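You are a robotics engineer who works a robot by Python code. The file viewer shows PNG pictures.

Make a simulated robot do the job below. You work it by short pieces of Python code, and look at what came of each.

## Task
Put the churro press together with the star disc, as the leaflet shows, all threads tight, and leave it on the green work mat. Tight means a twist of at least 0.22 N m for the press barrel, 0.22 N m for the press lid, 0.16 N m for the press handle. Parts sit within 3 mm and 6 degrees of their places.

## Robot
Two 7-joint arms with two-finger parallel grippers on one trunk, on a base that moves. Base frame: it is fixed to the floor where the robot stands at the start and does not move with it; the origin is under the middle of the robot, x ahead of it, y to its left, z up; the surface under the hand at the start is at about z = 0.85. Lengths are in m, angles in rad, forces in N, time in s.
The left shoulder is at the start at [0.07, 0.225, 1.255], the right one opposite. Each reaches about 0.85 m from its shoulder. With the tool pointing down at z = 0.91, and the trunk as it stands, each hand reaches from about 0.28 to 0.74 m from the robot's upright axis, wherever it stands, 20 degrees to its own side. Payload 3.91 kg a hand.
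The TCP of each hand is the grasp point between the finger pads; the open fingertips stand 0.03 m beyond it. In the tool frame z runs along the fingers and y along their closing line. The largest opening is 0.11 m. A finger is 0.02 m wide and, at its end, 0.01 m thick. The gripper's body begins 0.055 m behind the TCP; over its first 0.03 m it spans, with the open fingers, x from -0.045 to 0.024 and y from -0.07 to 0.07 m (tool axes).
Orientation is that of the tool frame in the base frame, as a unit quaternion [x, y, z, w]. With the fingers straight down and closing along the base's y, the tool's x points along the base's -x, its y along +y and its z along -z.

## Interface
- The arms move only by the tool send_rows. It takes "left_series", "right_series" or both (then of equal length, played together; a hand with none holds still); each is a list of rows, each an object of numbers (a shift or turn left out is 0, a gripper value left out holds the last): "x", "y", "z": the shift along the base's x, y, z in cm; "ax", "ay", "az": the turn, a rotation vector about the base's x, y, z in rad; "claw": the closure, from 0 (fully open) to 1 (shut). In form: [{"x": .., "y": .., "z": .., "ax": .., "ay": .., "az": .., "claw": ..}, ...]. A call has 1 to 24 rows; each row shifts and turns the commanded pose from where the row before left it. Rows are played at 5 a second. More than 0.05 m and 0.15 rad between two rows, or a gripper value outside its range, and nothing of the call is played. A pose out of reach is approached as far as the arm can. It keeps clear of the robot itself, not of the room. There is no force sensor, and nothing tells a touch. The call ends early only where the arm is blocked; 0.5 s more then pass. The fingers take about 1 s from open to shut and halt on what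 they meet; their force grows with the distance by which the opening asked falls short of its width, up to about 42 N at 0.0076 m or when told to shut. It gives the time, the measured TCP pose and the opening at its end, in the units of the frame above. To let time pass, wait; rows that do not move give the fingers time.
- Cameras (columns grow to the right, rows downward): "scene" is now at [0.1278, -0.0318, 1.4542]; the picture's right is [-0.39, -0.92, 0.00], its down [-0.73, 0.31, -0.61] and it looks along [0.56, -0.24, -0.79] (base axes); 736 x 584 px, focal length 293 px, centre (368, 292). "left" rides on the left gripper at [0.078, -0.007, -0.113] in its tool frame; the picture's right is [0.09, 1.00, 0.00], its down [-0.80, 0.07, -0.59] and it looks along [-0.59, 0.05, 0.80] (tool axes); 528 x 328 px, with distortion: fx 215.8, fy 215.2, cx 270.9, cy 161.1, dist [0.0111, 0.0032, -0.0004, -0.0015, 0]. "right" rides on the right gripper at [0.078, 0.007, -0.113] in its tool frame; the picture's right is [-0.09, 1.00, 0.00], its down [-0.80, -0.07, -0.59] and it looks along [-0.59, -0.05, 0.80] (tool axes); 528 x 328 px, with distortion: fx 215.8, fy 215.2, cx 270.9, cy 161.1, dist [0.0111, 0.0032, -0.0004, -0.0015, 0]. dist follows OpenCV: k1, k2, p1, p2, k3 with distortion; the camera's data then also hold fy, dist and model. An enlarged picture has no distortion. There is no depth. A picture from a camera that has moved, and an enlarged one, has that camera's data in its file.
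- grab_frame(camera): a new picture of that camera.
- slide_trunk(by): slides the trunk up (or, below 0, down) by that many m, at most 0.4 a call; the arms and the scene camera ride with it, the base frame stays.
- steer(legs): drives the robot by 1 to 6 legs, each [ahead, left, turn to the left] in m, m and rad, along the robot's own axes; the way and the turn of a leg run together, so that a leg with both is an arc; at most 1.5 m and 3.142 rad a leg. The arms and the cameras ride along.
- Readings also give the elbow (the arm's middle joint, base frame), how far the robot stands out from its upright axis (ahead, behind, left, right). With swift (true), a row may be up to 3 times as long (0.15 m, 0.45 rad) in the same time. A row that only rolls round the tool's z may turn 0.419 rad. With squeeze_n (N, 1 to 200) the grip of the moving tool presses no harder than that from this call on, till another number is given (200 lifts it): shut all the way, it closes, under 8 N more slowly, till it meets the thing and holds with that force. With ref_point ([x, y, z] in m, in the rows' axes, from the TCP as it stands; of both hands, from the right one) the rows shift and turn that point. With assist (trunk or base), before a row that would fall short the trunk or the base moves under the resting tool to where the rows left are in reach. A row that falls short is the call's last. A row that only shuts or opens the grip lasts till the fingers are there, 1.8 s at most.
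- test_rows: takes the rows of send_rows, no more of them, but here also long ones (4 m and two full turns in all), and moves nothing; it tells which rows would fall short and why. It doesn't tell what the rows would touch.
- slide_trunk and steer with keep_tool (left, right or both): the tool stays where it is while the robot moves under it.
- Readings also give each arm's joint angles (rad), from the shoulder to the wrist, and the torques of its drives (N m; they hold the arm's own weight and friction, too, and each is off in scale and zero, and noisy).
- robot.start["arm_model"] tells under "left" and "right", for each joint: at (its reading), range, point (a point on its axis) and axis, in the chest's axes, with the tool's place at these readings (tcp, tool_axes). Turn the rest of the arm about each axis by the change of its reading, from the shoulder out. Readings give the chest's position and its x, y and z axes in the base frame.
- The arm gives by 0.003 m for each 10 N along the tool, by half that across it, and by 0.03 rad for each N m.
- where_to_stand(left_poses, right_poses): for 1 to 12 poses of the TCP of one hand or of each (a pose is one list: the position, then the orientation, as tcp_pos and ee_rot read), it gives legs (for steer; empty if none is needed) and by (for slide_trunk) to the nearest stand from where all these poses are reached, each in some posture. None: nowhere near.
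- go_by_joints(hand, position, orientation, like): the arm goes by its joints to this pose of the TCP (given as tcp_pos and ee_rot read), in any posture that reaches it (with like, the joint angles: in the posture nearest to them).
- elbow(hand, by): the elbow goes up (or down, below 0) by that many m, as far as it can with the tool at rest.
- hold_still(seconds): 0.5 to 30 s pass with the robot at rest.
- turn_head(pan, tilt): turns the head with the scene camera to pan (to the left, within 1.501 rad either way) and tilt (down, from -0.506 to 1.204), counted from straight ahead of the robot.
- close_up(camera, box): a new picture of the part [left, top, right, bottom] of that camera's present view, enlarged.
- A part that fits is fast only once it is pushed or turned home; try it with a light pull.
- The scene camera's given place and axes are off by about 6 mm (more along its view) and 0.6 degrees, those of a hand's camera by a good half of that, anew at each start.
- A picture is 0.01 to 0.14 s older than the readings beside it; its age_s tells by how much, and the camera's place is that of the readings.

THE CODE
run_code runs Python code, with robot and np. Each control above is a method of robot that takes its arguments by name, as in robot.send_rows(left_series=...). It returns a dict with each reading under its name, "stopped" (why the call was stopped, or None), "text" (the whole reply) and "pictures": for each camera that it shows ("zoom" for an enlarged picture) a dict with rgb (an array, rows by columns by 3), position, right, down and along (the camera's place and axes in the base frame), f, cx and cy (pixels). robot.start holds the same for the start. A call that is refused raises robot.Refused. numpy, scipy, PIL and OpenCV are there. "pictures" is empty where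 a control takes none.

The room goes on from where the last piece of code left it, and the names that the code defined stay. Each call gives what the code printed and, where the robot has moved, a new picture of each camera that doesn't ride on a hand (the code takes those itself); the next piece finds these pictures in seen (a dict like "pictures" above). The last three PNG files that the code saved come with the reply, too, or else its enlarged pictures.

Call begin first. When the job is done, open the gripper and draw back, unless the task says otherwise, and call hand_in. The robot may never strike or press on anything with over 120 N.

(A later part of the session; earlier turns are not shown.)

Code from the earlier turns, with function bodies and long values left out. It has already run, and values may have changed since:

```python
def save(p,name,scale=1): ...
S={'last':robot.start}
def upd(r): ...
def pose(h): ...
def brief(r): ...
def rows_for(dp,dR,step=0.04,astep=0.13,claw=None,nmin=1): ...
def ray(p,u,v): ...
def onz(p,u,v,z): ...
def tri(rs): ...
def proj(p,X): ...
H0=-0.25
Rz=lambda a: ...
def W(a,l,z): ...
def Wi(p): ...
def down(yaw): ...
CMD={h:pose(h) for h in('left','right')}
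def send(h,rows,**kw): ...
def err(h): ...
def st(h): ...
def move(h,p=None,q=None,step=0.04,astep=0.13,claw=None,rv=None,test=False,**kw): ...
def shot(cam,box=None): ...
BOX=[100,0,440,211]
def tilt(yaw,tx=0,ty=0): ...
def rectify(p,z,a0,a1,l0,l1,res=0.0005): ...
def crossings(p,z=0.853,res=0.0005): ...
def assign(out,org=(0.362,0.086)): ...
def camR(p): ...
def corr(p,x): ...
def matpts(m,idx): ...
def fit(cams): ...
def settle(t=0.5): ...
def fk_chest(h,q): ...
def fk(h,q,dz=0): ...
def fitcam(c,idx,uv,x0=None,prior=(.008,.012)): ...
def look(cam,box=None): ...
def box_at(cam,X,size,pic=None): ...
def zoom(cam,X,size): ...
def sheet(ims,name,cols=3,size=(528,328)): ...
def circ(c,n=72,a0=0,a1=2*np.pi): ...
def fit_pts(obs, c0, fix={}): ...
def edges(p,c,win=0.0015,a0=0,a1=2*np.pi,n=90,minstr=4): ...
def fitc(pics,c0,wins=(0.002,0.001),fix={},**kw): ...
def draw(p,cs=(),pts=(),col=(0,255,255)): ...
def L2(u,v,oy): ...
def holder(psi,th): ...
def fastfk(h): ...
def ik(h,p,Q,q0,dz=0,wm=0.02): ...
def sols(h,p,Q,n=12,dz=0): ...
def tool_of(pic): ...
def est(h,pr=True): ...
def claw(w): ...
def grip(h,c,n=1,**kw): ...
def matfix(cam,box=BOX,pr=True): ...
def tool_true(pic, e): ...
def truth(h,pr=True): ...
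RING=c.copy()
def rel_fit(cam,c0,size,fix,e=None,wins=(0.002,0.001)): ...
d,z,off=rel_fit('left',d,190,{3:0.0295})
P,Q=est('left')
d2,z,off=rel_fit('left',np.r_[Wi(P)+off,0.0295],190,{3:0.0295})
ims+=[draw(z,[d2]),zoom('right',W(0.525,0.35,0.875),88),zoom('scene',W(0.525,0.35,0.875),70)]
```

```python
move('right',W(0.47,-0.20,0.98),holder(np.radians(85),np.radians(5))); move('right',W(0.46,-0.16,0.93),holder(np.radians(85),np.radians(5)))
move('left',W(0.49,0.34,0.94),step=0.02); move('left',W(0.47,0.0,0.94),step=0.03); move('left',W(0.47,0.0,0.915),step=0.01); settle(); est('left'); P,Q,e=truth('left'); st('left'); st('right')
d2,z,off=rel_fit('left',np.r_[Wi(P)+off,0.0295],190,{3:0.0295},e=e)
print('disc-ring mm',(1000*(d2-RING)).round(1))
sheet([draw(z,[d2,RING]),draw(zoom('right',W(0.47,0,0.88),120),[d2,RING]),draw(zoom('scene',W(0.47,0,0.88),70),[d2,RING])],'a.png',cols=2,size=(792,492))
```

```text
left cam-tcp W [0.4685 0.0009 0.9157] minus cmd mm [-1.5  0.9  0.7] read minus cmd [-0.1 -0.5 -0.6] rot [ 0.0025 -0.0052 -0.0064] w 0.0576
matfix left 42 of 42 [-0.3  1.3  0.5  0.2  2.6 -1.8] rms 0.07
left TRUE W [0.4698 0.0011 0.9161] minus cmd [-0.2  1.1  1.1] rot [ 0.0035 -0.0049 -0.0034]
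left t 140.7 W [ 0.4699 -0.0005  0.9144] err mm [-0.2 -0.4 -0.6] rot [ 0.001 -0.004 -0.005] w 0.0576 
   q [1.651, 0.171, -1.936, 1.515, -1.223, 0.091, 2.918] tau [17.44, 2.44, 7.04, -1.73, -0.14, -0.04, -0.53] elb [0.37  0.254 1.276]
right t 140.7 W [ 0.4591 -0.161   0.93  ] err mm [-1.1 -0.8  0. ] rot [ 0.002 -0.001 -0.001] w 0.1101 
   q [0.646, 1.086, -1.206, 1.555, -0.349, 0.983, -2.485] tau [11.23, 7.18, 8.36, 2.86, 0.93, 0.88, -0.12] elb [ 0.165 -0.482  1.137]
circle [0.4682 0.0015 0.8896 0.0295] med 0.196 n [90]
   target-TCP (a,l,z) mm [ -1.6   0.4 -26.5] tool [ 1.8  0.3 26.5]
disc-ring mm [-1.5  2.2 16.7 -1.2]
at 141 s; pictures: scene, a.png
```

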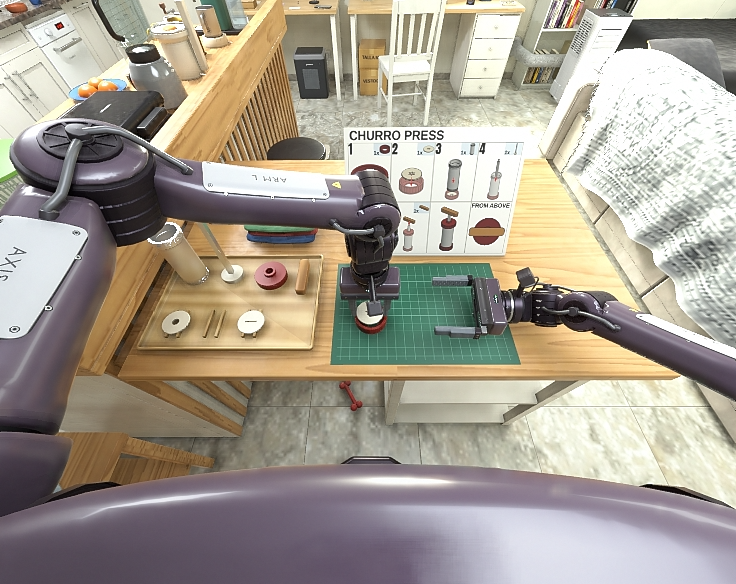

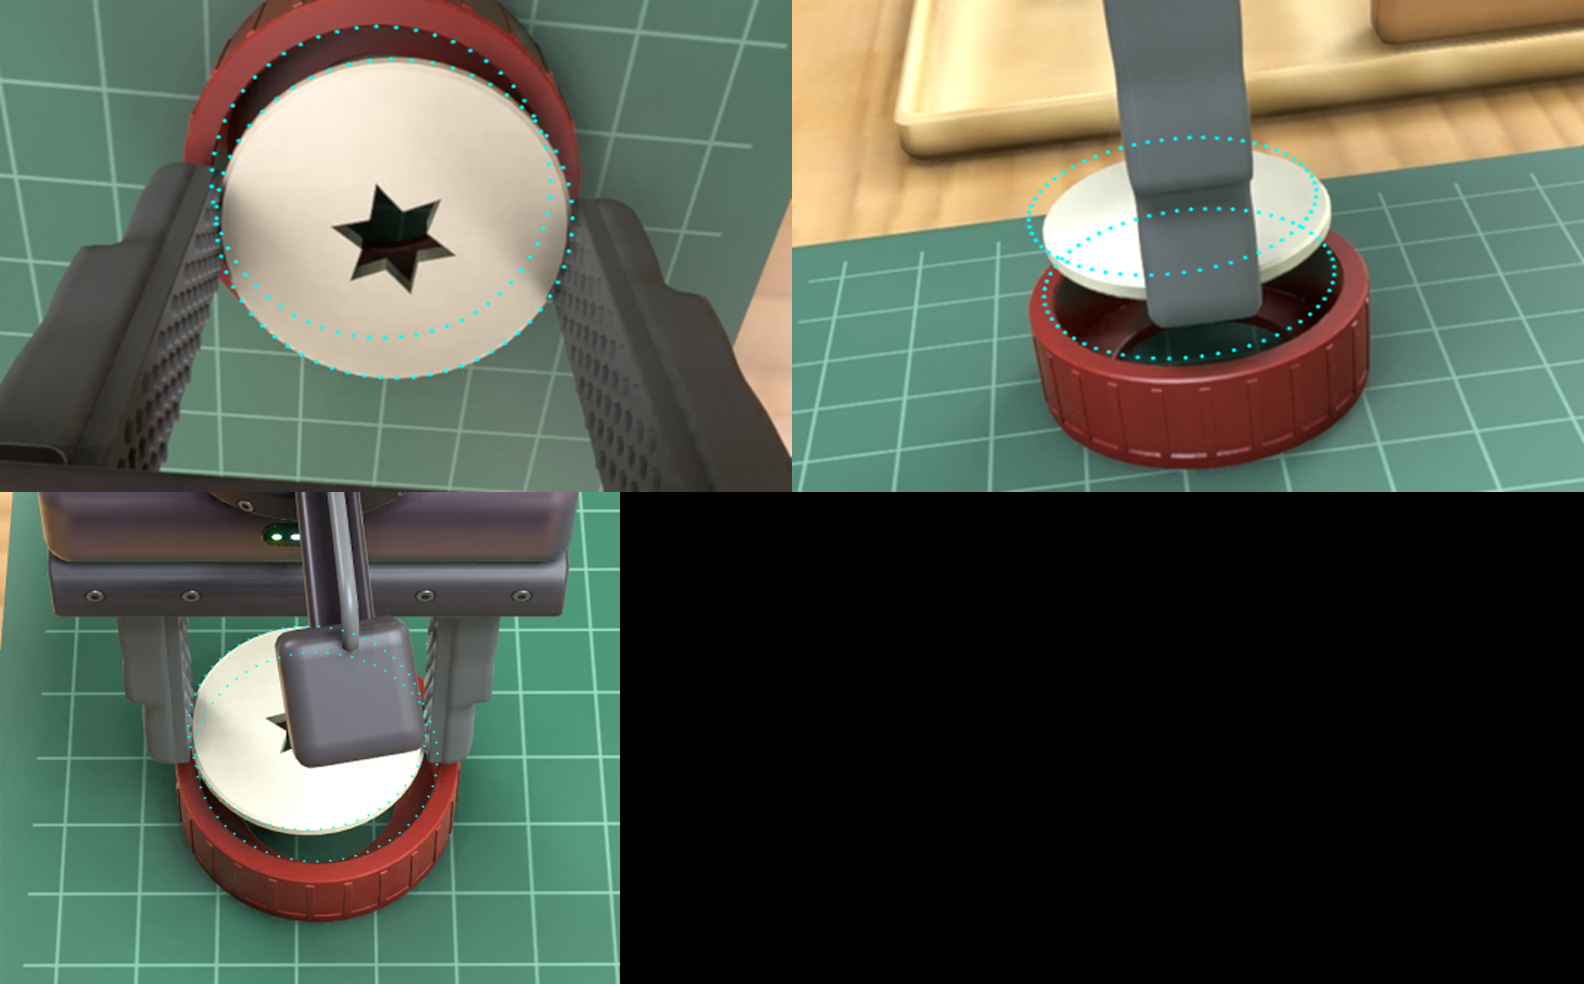

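```python
def views(X,sizes=(190,120),cams=('left','right')):
    out=[]
    for cam,sz in zip(cams,sizes):
        e=matfix(cam,BOX if cam!='scene' else [320,245,535,375]); out.append(corr(zoom(cam,X,sz),e))
    return out
vs=views(W(0.47,0,0.88))
dd=fitc(vs,[0.4692,0.0013,0.888,0.029],wins=(0.0012,0.0007))
rr=fitc(vs,RING,wins=(0.0012,0.0007)); ro_=fitc(vs,RING+[0,0,0,0.005],wins=(0.0012,0.0007))
sheet([draw(v,[dd,rr,ro_]) for v in vs],'a.png',cols=2,size=(792,492))
```

```text
matfix left 42 of 42 [-0.3  1.3  0.5  0.2  2.6 -1.8] rms 0.07
matfix right 90 of 105 [-1.6 -0.  -0.3  2.8  0.2  0.6] rms 0.06
circle [0.4694 0.0016 0.8878 0.0298] med 0.157 n [90, 67]
circle [ 0.47   -0.0007  0.8723  0.031 ] med 0.106 n [50, 67]
circle [ 0.4698 -0.0007  0.8722  0.036 ] med 0.193 n [65, 65]
at 141 s; pictures: a.png
```

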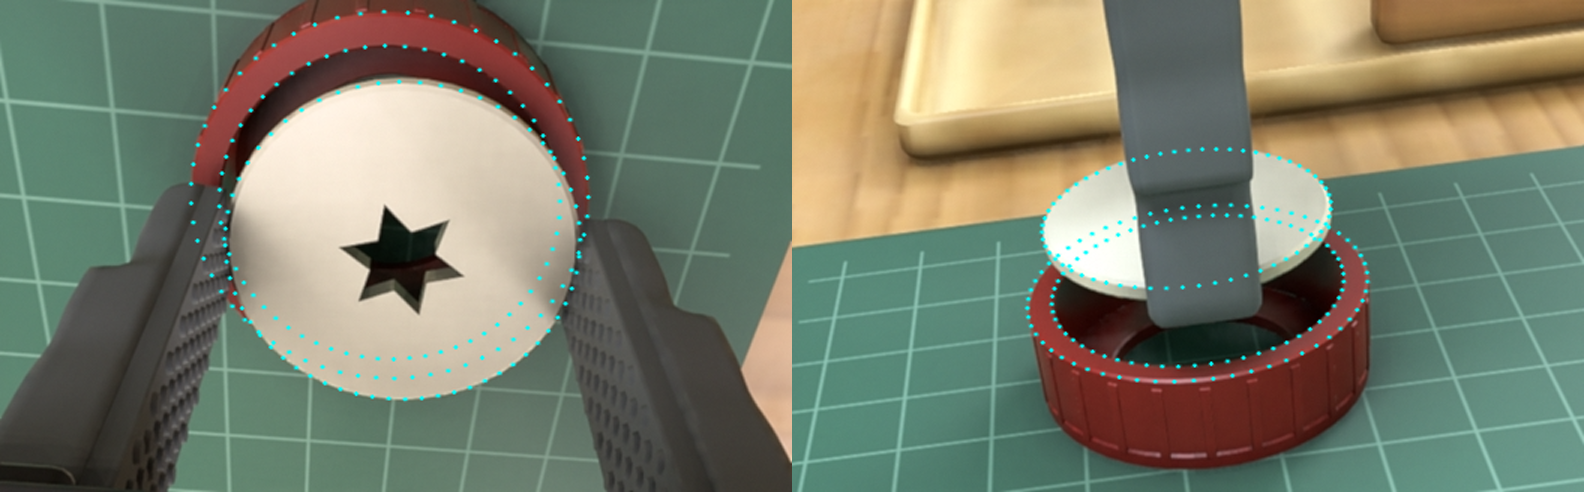

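```python
RING=np.array([0.4699,-0.0007,0.8723,0.031])
def nudge(h,d,step=0.01,**kw): return move(h,CMD[h][0]+Rz(H0).apply(d),step=step,**kw)
def servo(h,target,tol=0.0004,n=5,gain=1.0,ztol=0.0008):
    for i in range(n):
        P,Q,e=truth(h,pr=False); d=np.array(target)-Wi(P); print('  servo err mm',(d*1000).round(1),'rot',Rz(-H0).apply((Q*CMD[h][1].inv()).as_rotvec()).round(4))
        if np.linalg.norm(d[:2])<tol and abs(d[2])<ztol: break
        if i<n-1: nudge(h,d*gain); settle()
    return P,Q,e
servo('left',[0.4703,-0.0012,0.906],n=3)
servo('left',[0.4703,-0.0012,0.9042],n=4)
vs=views(W(0.47,0,0.88))
dd=fitc(vs,[0.4699,-0.0007,0.876,0.0297],wins=(0.0009,0.0006))
sheet([draw(v,[dd]) for v in vs]+[zoom('scene',W(0.47,0,0.88),70)],'a.png',cols=2,size=(792,492))
```

```text
servo err mm [  0.5  -2.3 -10.1] rot [ 0.0035 -0.0049 -0.0034]
  servo err mm [-0.   0.1  0. ] rot [ 0.0035 -0.0047 -0.0029]
  servo err mm [-0.   0.1 -1.8] rot [ 0.0035 -0.0047 -0.0029]
  servo err mm [-0.1  0.1  0. ] rot [ 0.0033 -0.0046 -0.0033]
matfix left 39 of 40 [0.  0.2 0.2 0.2 2.5 0.6] rms 0.07
matfix right 90 of 96 [-1.6 -0.1 -0.3  2.8  0.2  0.6] rms 0.06
circle [ 0.4699 -0.0009  0.8759  0.0298] med 0.108 n [90, 66]
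at 143 s; pictures: scene, a.png
```

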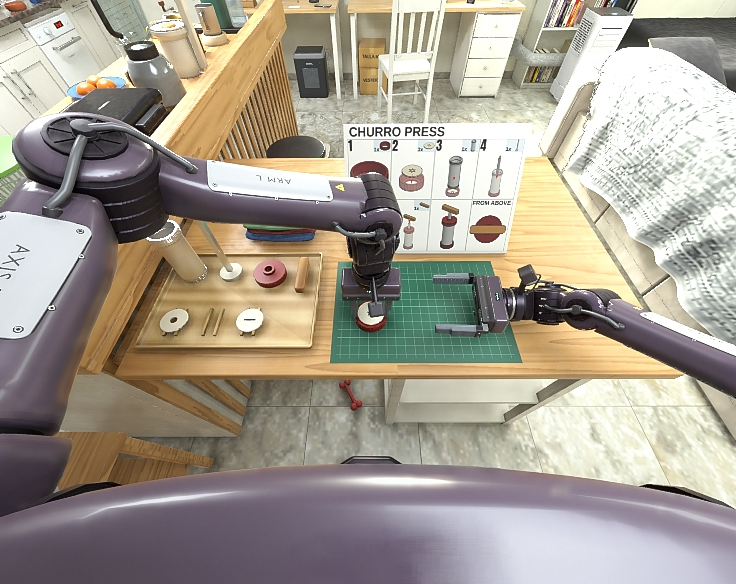

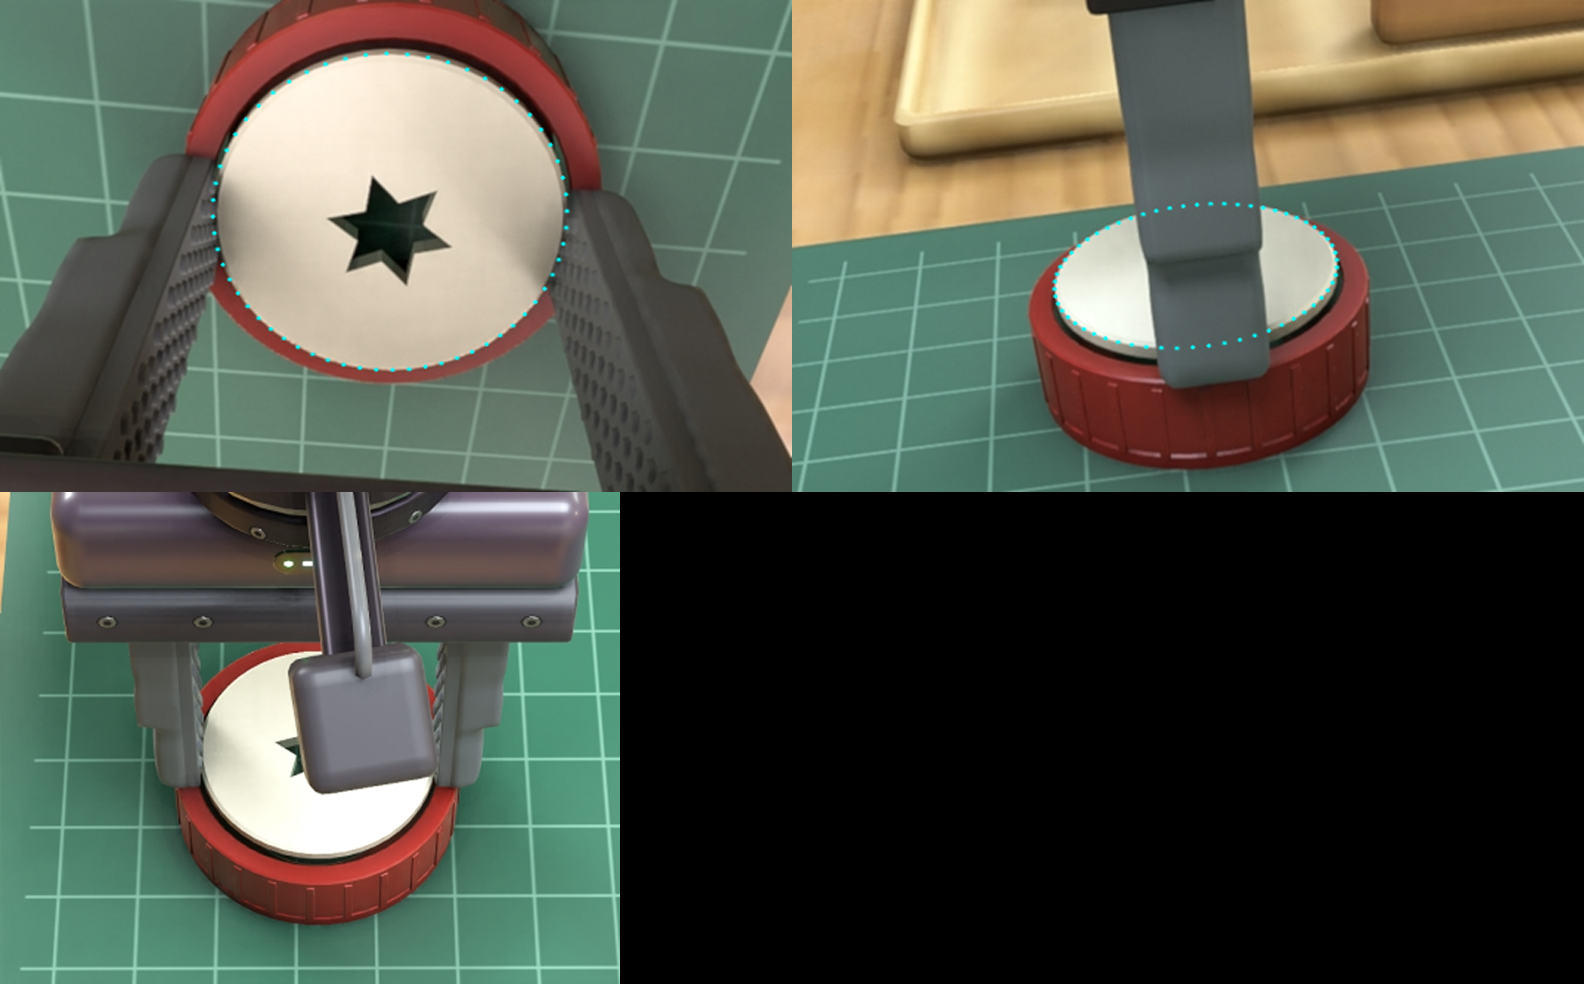

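```python
grip('left',claw(0.068)); settle(); nudge('left',[0,0,0.035],step=0.015); settle()
vs=views(W(0.47,0,0.865),sizes=(160,120))
rr=fitc(vs,RING,wins=(0.0012,0.0007))
sheet([draw(v,[rr]) for v in vs]+[zoom('scene',W(0.47,0,0.87),70)],'a.png',cols=2,size=(792,492))
```

```text
matfix left 58 of 59 [-0.3  1.  -0.5  0.4  1.4  1.4] rms 0.07
matfix right 90 of 100 [-1.6 -0.1 -0.2  2.8  0.2  0.6] rms 0.06
circle [ 0.4704 -0.0006  0.8718  0.0309] med 0.189 n [90, 87]
at 146 s; pictures: scene, a.png
```

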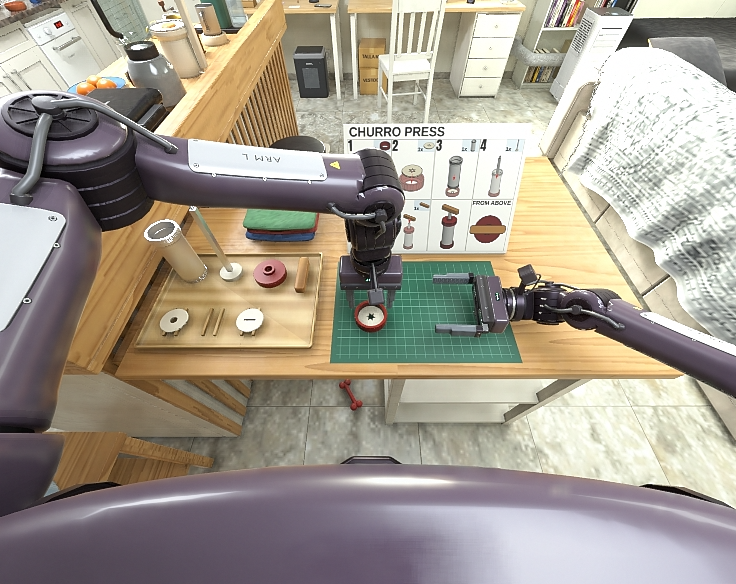

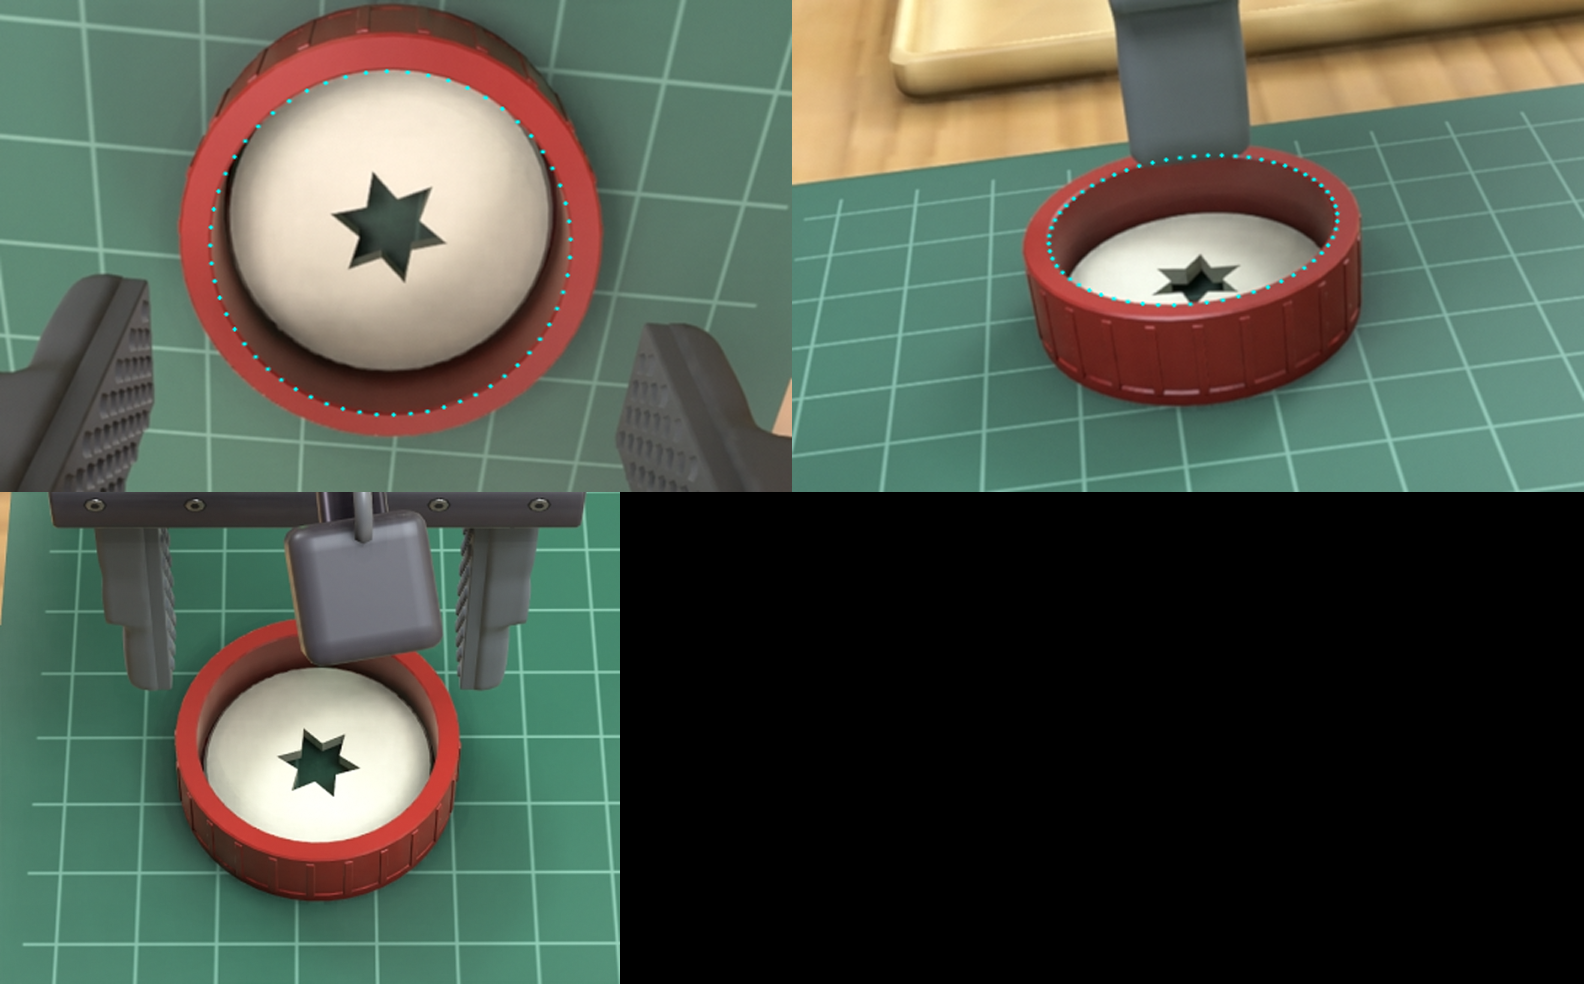

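```python
sx=528/792
X,e=tri([ray(vs[0],388.5*sx,227*sx),ray(vs[1],(1196.5-792)*sx,281*sx)]); print('disc top',Wi(X),e)
move('left',W(0.47,0.05,1.14),down(-0.6)); move('left',W(0.52,0.36,1.14),down(-np.pi/2)); grip('left',claw(0.09))
move('left',W(0.598,0.442,1.12),step=0.03); settle(); est('left'); st('left')
lb=look('left'); save(lb,'b.png',2)
PSI=np.radians(80); TH=np.radians(25); HQ=holder(PSI,TH); dirh=np.array([np.cos(PSI),np.sin(PSI)])
RING=np.array([0.4701,-0.0007,0.872,0.031])
HP=np.r_[RING[:2]-0.020*dirh,0.8750]
grip('right',claw(0.095))
move('right',W(*(HP+np.r_[-0.07*dirh,0.04])),HQ); move('right',W(*(HP+[0,0,0.01])),step=0.015); settle(); est('right'); truth('right'); st('right')
sheet([look('right'),zoom('scene',W(0.47,-0.05,0.89),130)],'a.png',cols=2,size=(792,492))
```

```text
disc top [ 0.4701 -0.0009  0.8578] [np.float64(6.187390109070774e-07), np.float64(6.187390109359397e-07)]
left cam-tcp W [0.6004 0.4417 1.1197] minus cmd mm [ 2.4 -0.3 -0.3] read minus cmd [ 1.4 -1.7 -0.5] rot [-0.0048 -0.0039 -0.0032] w 0.0896
left t 154.2 W [0.5994 0.4403 1.1195] err mm [ 0.9 -2.  -0.5] rot [-0.003 -0.002 -0.001] w 0.0896 
   q [2.136, 0.546, -2.571, 0.815, -1.424, 0.803, 0.089] tau [18.08, -3.14, 2.61, -6.08, -0.14, -0.12, -0.54] elb [0.302 0.368 1.372]
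right cam-tcp W [ 0.4643 -0.0182  0.885 ] minus cmd mm [-2.3  2.2  0. ] read minus cmd [-0.7  0.8 -0.6] rot [ 0.001  -0.0005  0.0019] w 0.0951
matfix right 35 of 37 [0.7 0.5 0.2 1.7 1.8 0.4] rms 0.04
right TRUE W [ 0.4652 -0.0185  0.8846] minus cmd [-1.4  1.9 -0.4] rot [ 0.0023 -0.0023  0.0006]
right t 158.4 W [ 0.4659 -0.0196  0.8844] err mm [-0.5  0.9 -0.6] rot [ 0.001 -0.001 -0.001] w 0.0951 
   q [0.742, 0.852, -1.279, 1.71, -0.456, 0.286, -2.416] tau [12.38, 3.6, 8.12, 4.61, 1.19, 0.76, -0.12] elb [ 0.216 -0.439  1.097]
at 158 s; pictures: scene, b.png, a.png
```

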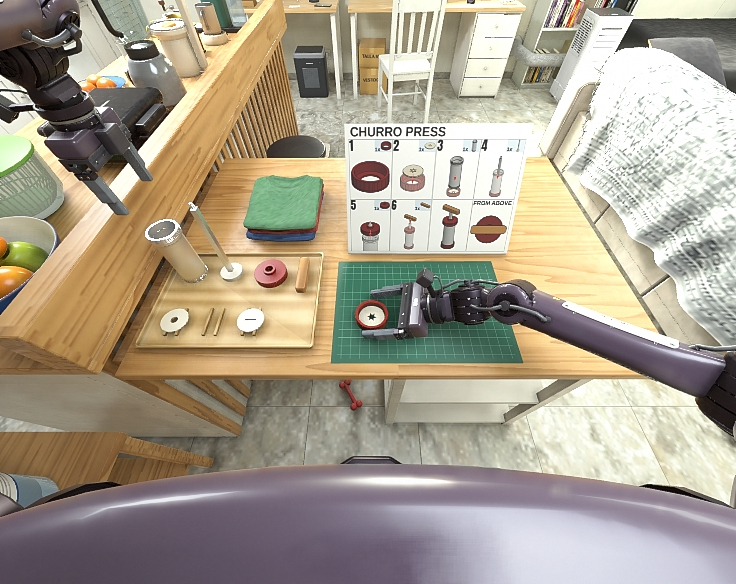

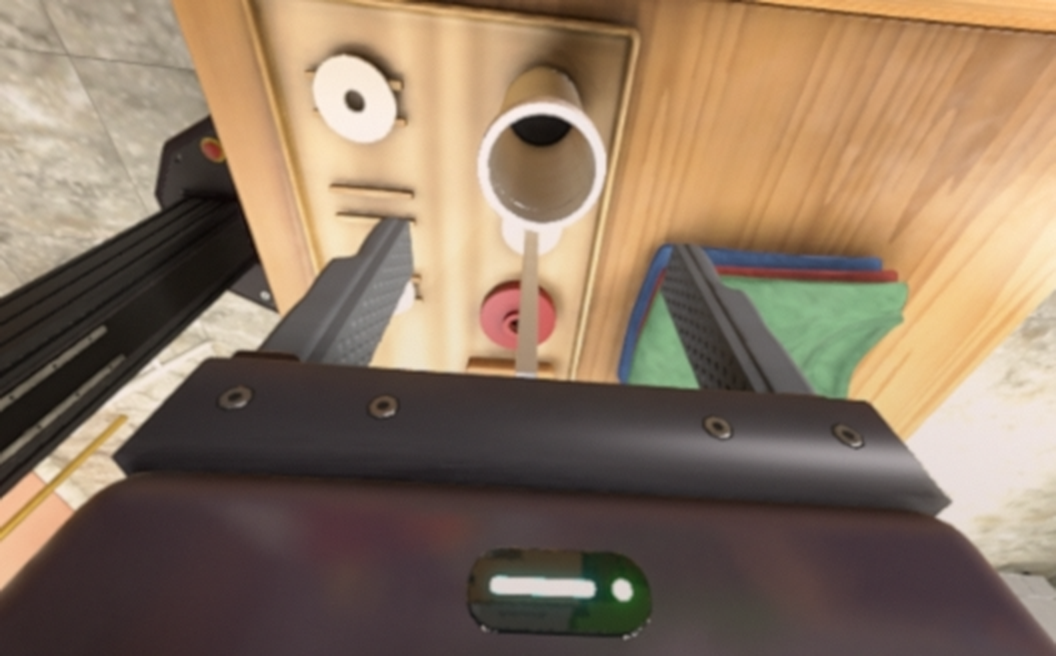

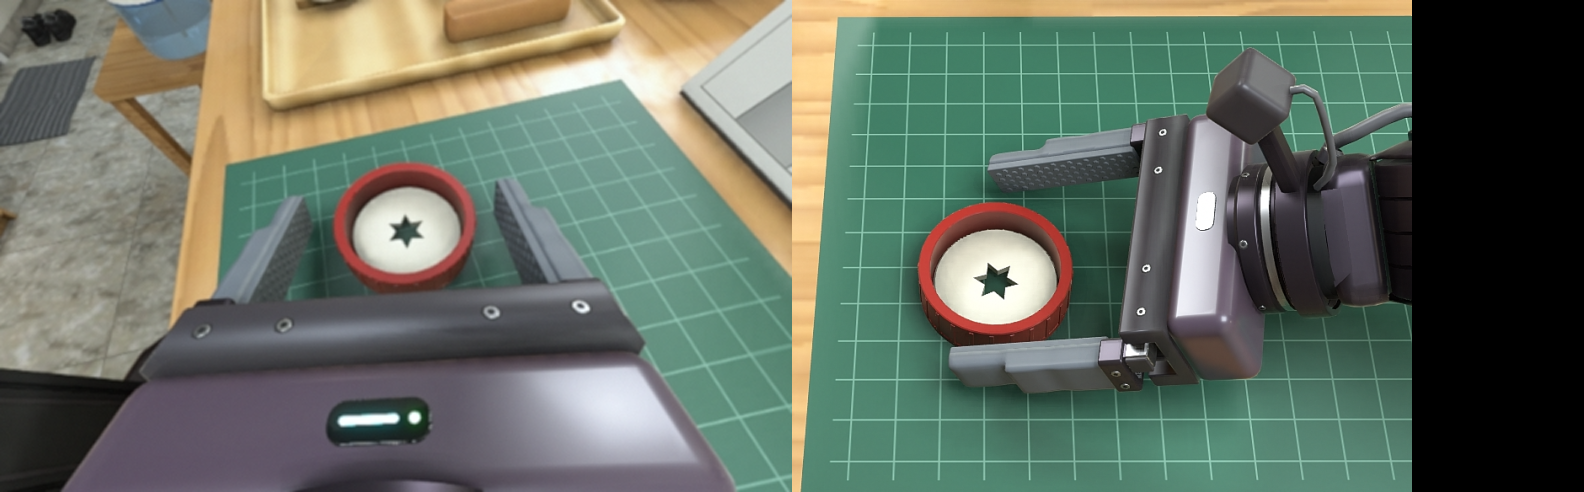

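```python
servo('right',HP,n=4)
grip('right',1.0,squeeze_n=35); settle(); P,Q,e=truth('right'); st('right')
vs=views(W(0.47,0,0.865),sizes=(170,70),cams=('right','scene'))
rr=fitc(vs,RING,wins=(0.0015,0.0007)); ro_=fitc(vs,rr+[0,0,0,0.005],wins=(0.001,0.0007))
move('left',W(0.597,0.442,1.06),step=0.02); settle(); est('left'); st('left')
b1,z,off=rel_fit('left',[0.598,0.442,1.0054,0.0274],200,{2:1.0054},wins=(0.003,0.001)); b2,z,off=rel_fit('left',[0.598,0.442,1.0054,0.0326],200,{2:1.0054},wins=(0.003,0.001))
sheet([draw(v,[rr]) for v in vs]+[draw(z,[b1,b2]),look('scene',[30,110,260,300])],'a.png',cols=2,size=(792,492))
```

```text
servo err mm [ 1.4 -1.9 -9.6] rot [ 0.0023 -0.0023  0.0006]
  servo err mm [-0.9  0.3 -0.1] rot [ 0.0024 -0.0021  0.0006]
  servo err mm [-0.9 -0.2 -0.5] rot [ 0.0025 -0.0023  0.0007]
  servo err mm [-0.9 -0.2 -0.5] rot [ 0.0025 -0.0022  0.0007]
matfix right 39 of 39 [-0.9  0.3  0.8  2.4  0.2 -1. ] rms 0.03
right TRUE W [ 0.4674 -0.0197  0.8753] minus cmd [1.1 2.5 0.6] rot [0.0001 0.0021 0.0009]
right t 163.2 W [ 0.4667 -0.0219  0.8743] err mm [ 0.5  0.2 -0.4] rot [-0.003  0.003  0.   ] w 0.0713 
   q [0.738, 0.838, -1.288, 1.679, -0.456, 0.298, -2.429] tau [12.75, 3.25, 8.49, 4.7, 1.23, 0.87, -0.11] elb [ 0.217 -0.437  1.093]
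matfix right 39 of 39 [-0.9  0.3  0.8  2.4  0.2 -1. ] rms 0.03
matfix scene 133 of 133 [-0.   0.3 -0.1  0.5  0.  -0.2] rms 0.1
circle [ 0.4707 -0.0005  0.8723  0.0306] med 0.102 n [90, 90]
circle [ 0.4707 -0.0004  0.8724  0.0357] med 0.165 n [90, 85]
left cam-tcp W [0.5965 0.4408 1.0614] minus cmd mm [-0.5 -1.2  1.4] read minus cmd [-1.3 -1.2  0.1] rot [-0.0059 -0.0034 -0.0009] w 0.0896
left t 165.7 W [0.5957 0.4408 1.0601] err mm [-1.6 -0.9  0.1] rot [-0.005 -0.004 -0.001] w 0.0896 
   q [2.061, 0.644, -2.473, 0.93, -1.319, 0.66, 0.199] tau [18.29, -3.24, 3.79, -5.03, -0.14, -0.09, -0.54] elb [0.297 0.395 1.354]
circle [0.5997 0.443  1.0054 0.0276] med 0.148 n [90]
   target-TCP (a,l,z) mm [  3.2   2.2 -56. ] tool [ 2.5  3.  56. ]
circle [0.5995 0.4429 1.0054 0.0323] med 0.118 n [90]
   target-TCP (a,l,z) mm [  3.    2.1 -56. ] tool [ 2.5  2.8 56. ]
at 166 s; pictures: scene, a.png
```

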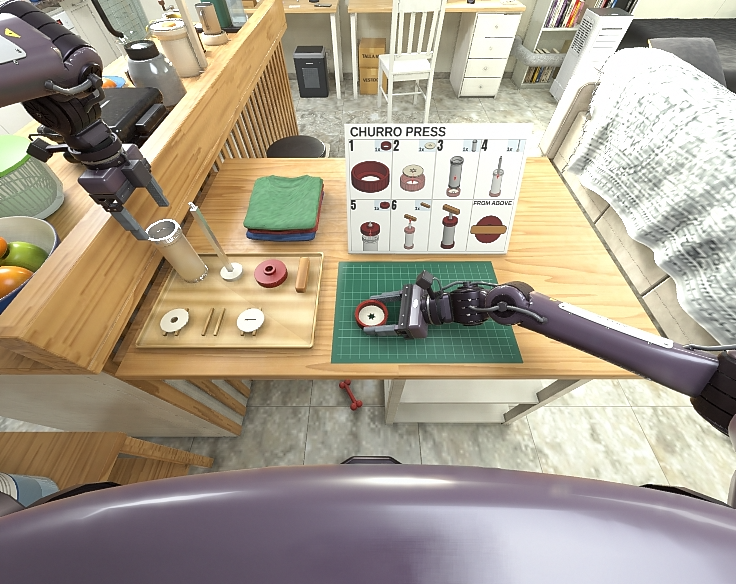

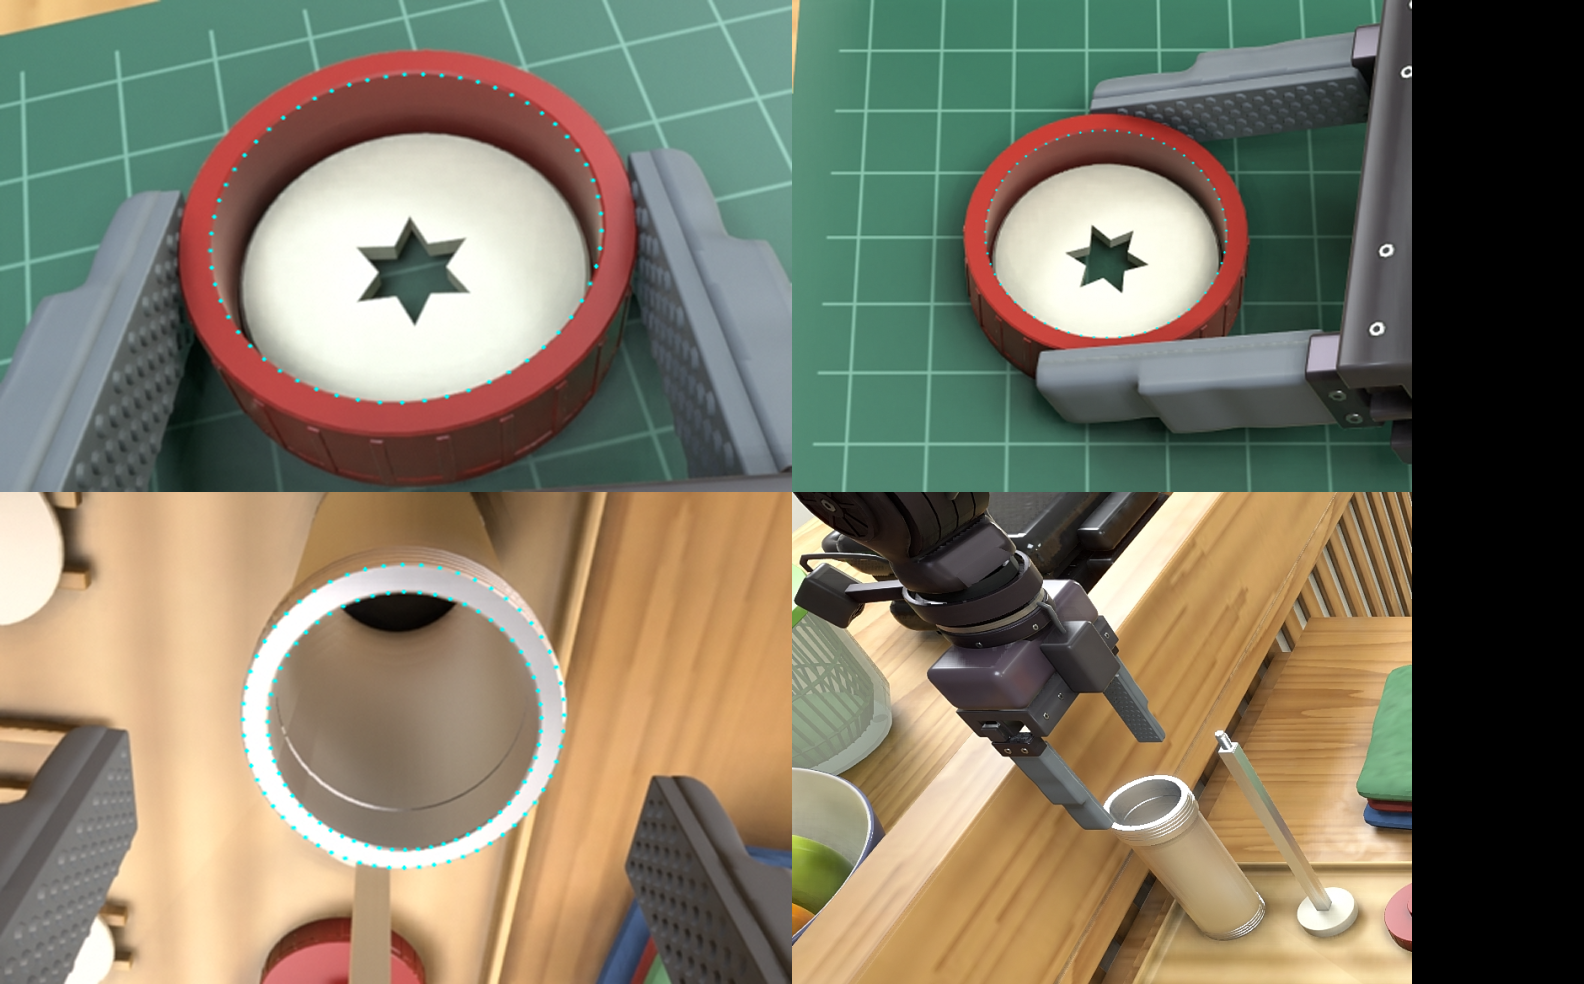

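```python
RING=np.array([0.4707,-0.0005,0.8723,0.0308])
def tiltvec(Q):
    z=Q.apply([0,0,1]); return np.cross(z,[0,0,-1])   # base-frame turn that makes the tool plumb
def level(h,Q,**kw): 
    rv=tiltvec(Q); print('  level by',Rz(-H0).apply(rv).round(4)); return move(h,rv=rv,**kw)
P,Q=est('left',False); level('left',Q)
nudge('left',[0.0027,0.002,-0.03],step=0.015); settle(); est('left')
b1,z,off=rel_fit('left',[0.599,0.4425,1.0054,0.0275],230,{3:0.0275},wins=(0.003,0.001))
nudge('left',[off[0]-0.0003,off[1],-0.027],step=0.01); settle(); P,Q=est('left'); print(Rz(-H0).apply(tiltvec(Q)))
b1,z,off=rel_fit('left',b1,250,{3:0.0275},wins=(0.003,0.001))
sheet([draw(z,[b1]),look('scene',[30,110,260,300])],'a.png',cols=2,size=(792,492))
```

```text
level by [0.0059 0.0034 0.    ]
left cam-tcp W [0.5978 0.4452 1.0303] minus cmd mm [-1.9  1.2  0.3] read minus cmd [-1.1  1.4 -1. ] rot [-0.0042  0.0039 -0.0019] w 0.0896
circle [0.5994 0.4432 1.005  0.0275] med 0.182 n [90]
   target-TCP (a,l,z) mm [  1.6  -2.  -25.3] tool [-2.1  1.8 25.3]
left cam-tcp W [0.5984 0.4427 1.0029] minus cmd mm [-2.6  0.7 -0.1] read minus cmd [-2.4  1.2 -2.1] rot [-0.0043  0.0023 -0.0016] w 0.0896
[-0.0016 -0.0057  0.    ]
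circle [0.5992 0.4439 1.0052 0.0275] med 0.156 n [90]
   target-TCP (a,l,z) mm [0.8 1.2 2.2] tool [ 1.2  0.8 -2.2]
at 169 s; pictures: scene, a.png
```

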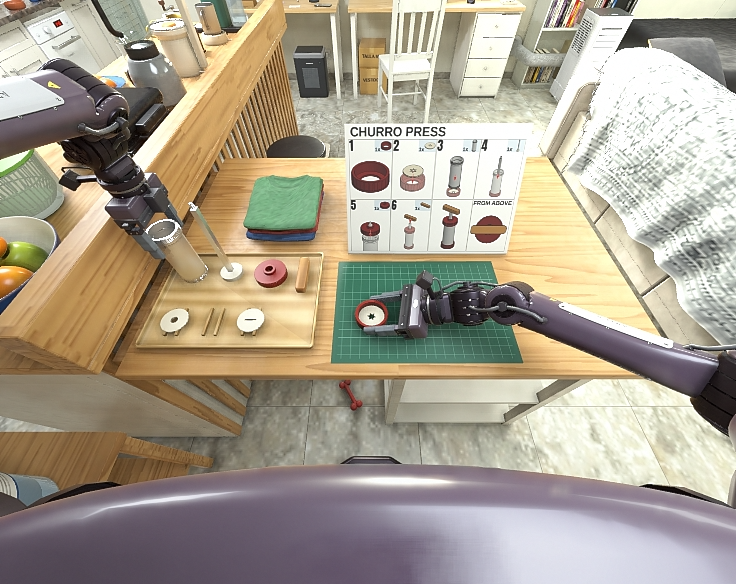

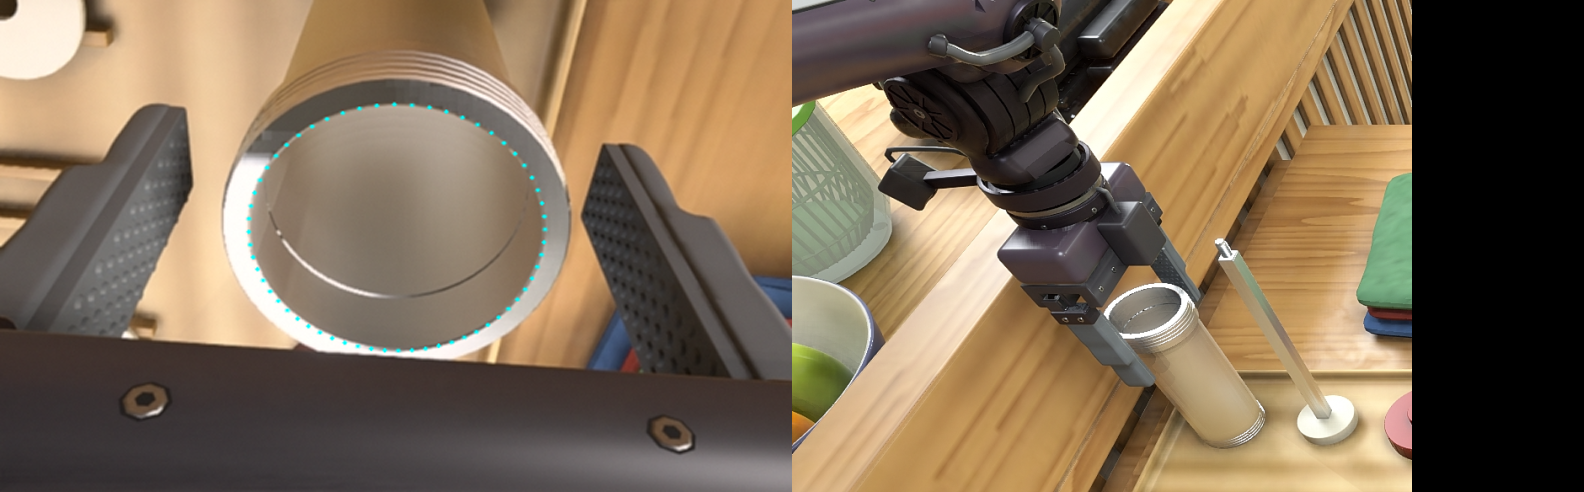

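```python
move('left',CMD['left'][0]+Rz(H0).apply([0.0006,0.0011,-0.001]),rv=Rz(H0).apply([-0.001,-0.005,0])); settle(); P,Q=est('left'); print(Rz(-H0).apply(tiltvec(Q)))
b1,z,off=rel_fit('left',b1,250,{3:0.0275},wins=(0.002,0.001))
grip('left',1.0,squeeze_n=25); settle(); P,Q=est('left'); print(Rz(-H0).apply(tiltvec(Q)))
b1,z,off=rel_fit('left',b1,250,{3:0.0275},wins=(0.002,0.001))
nudge('left',[0,0,0.05],step=0.012); settle(); P,Q=est('left'); st('left')
b1,z,off=rel_fit('left',np.r_[Wi(P)+off,0.0275],250,{3:0.0275},wins=(0.002,0.001))
sheet([draw(z,[b1]),look('scene',[30,110,260,300])],'a.png',cols=2,size=(792,492))
```

```text
left cam-tcp W [0.5993 0.4447 1.0032] minus cmd mm [-2.3  1.6  1.2] read minus cmd [-1.3  0.4 -0.2] rot [-0.0054 -0.0017 -0.0015] w 0.0896
[0.0005 0.0033 0.    ]
circle [0.5989 0.4447 1.0058 0.0275] med 0.148 n [90]
   target-TCP (a,l,z) mm [-0.4 -0.   2.6] tool [-0.  -0.4 -2.6]
left cam-tcp W [0.5996 0.4462 1.0022] minus cmd mm [-2.   3.1  0.2] read minus cmd [-1.3  1.  -0.5] rot [-0.0058 -0.0035 -0.0034] w 0.0654
[0.0009 0.0051 0.    ]
circle [0.5999 0.4458 1.0048 0.0275] med 0.225 n [90]
   target-TCP (a,l,z) mm [ 0.3 -0.3  2.6] tool [-0.3  0.4 -2.6]
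left cam-tcp W [0.5997 0.4429 1.0557] minus cmd mm [-1.9 -0.2  3.7] read minus cmd [-2.4 -0.6  2.1] rot [-0.0069  0.0008 -0.0022] w 0.0654
left t 174.5 W [0.5992 0.4425 1.0541] err mm [-2.5  0.   2.1] rot [-0.004  0.003 -0.004] w 0.0654 
   q [2.03, 0.634, -2.452, 0.89, -1.33, 0.653, 0.178] tau [19.68, -2.54, 3.67, -5.52, -0.13, -0.04, -0.56] elb [0.303 0.391 1.347]
circle [0.6001 0.4425 1.058  0.0275] med 0.211 n [90]
   target-TCP (a,l,z) mm [ 0.4 -0.4  2.4] tool [-0.4  0.4 -2.4]
at 174 s; pictures: scene, a.png
```

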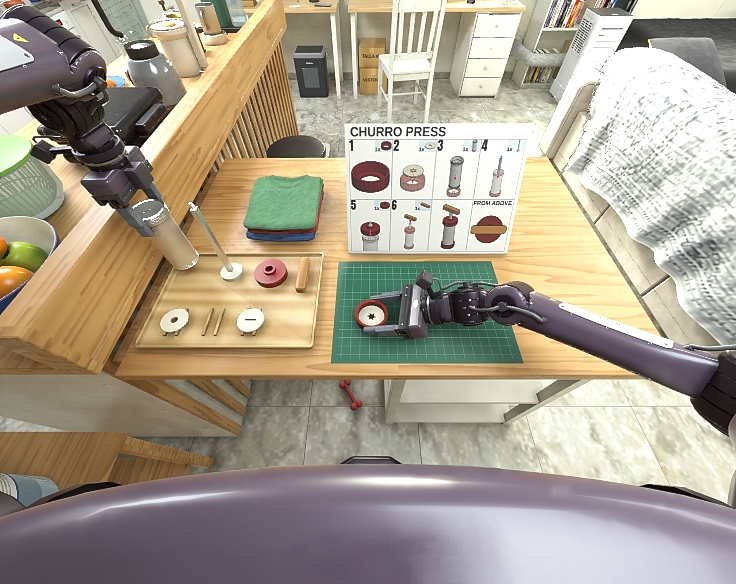

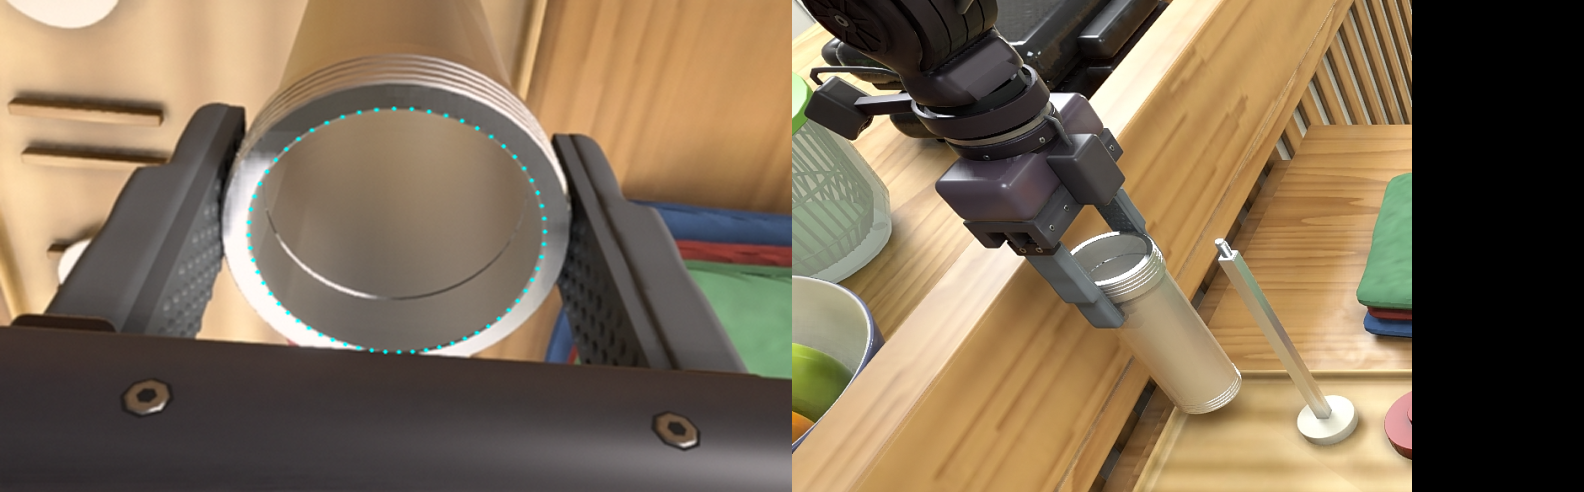

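```python
BT=Q.inv().apply(W(*b1[:3])-P)
move('left',W(0.49,0.41,1.06),step=0.025); move('left',W(0.47,0.25,1.06),down(-1.0),step=0.03); move('left',W(0.47,0.12,1.06),down(-0.1),step=0.03); st('left')
move('left',W(0.4707,0.0,1.06),step=0.02); move('left',W(0.4707,0.0,1.035),step=0.01); settle(); est('left'); st('left'); P,Q,e=truth('left')
ims=[look('left'),look('right'),zoom('scene',W(0.47,-0.02,0.95),130),zoom('right',W(0.47,0,0.88),220)]
sheet(ims,'a.png',cols=2,size=(792,492))
```

```text
left t 180.1 W [0.4694 0.1223 1.0588] err mm [ 0.   2.4 -1.2] rot [-0.003 -0.006 -0.006] w 0.0654 
   q [2.154, 0.52, -2.063, 1.847, -1.258, 0.421, 2.74] tau [15.6, 1.63, 7.39, -4.07, -0.04, -0.06, -0.56] elb [0.299 0.357 1.39 ]
left cam-tcp W [0.471  0.0015 1.0367] minus cmd mm [0.3 1.5 1.7] read minus cmd [-0.   1.5  0.1] rot [ 0.0021 -0.0065 -0.0047] w 0.0654
left t 184.3 W [0.4707 0.0015 1.0351] err mm [0.3 1.5 0.1] rot [-0.001 -0.006 -0.006] w 0.0654 
   q [2.033, 0.173, -1.979, 1.634, -1.22, 0.424, 2.915] tau [17.6, 3.73, 6.83, -4.21, -0.1, -0.06, -0.55] elb [0.341 0.255 1.377]
matfix left 32 of 32 [ 0.1  0.3 -0.3 -0.   0.9  0.8] rms 0.07
left TRUE W [0.4711 0.0017 1.0371] minus cmd [0.4 1.7 2.1] rot [ 0.0034 -0.0065 -0.0047]
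at 184 s; pictures: scene, a.png
```

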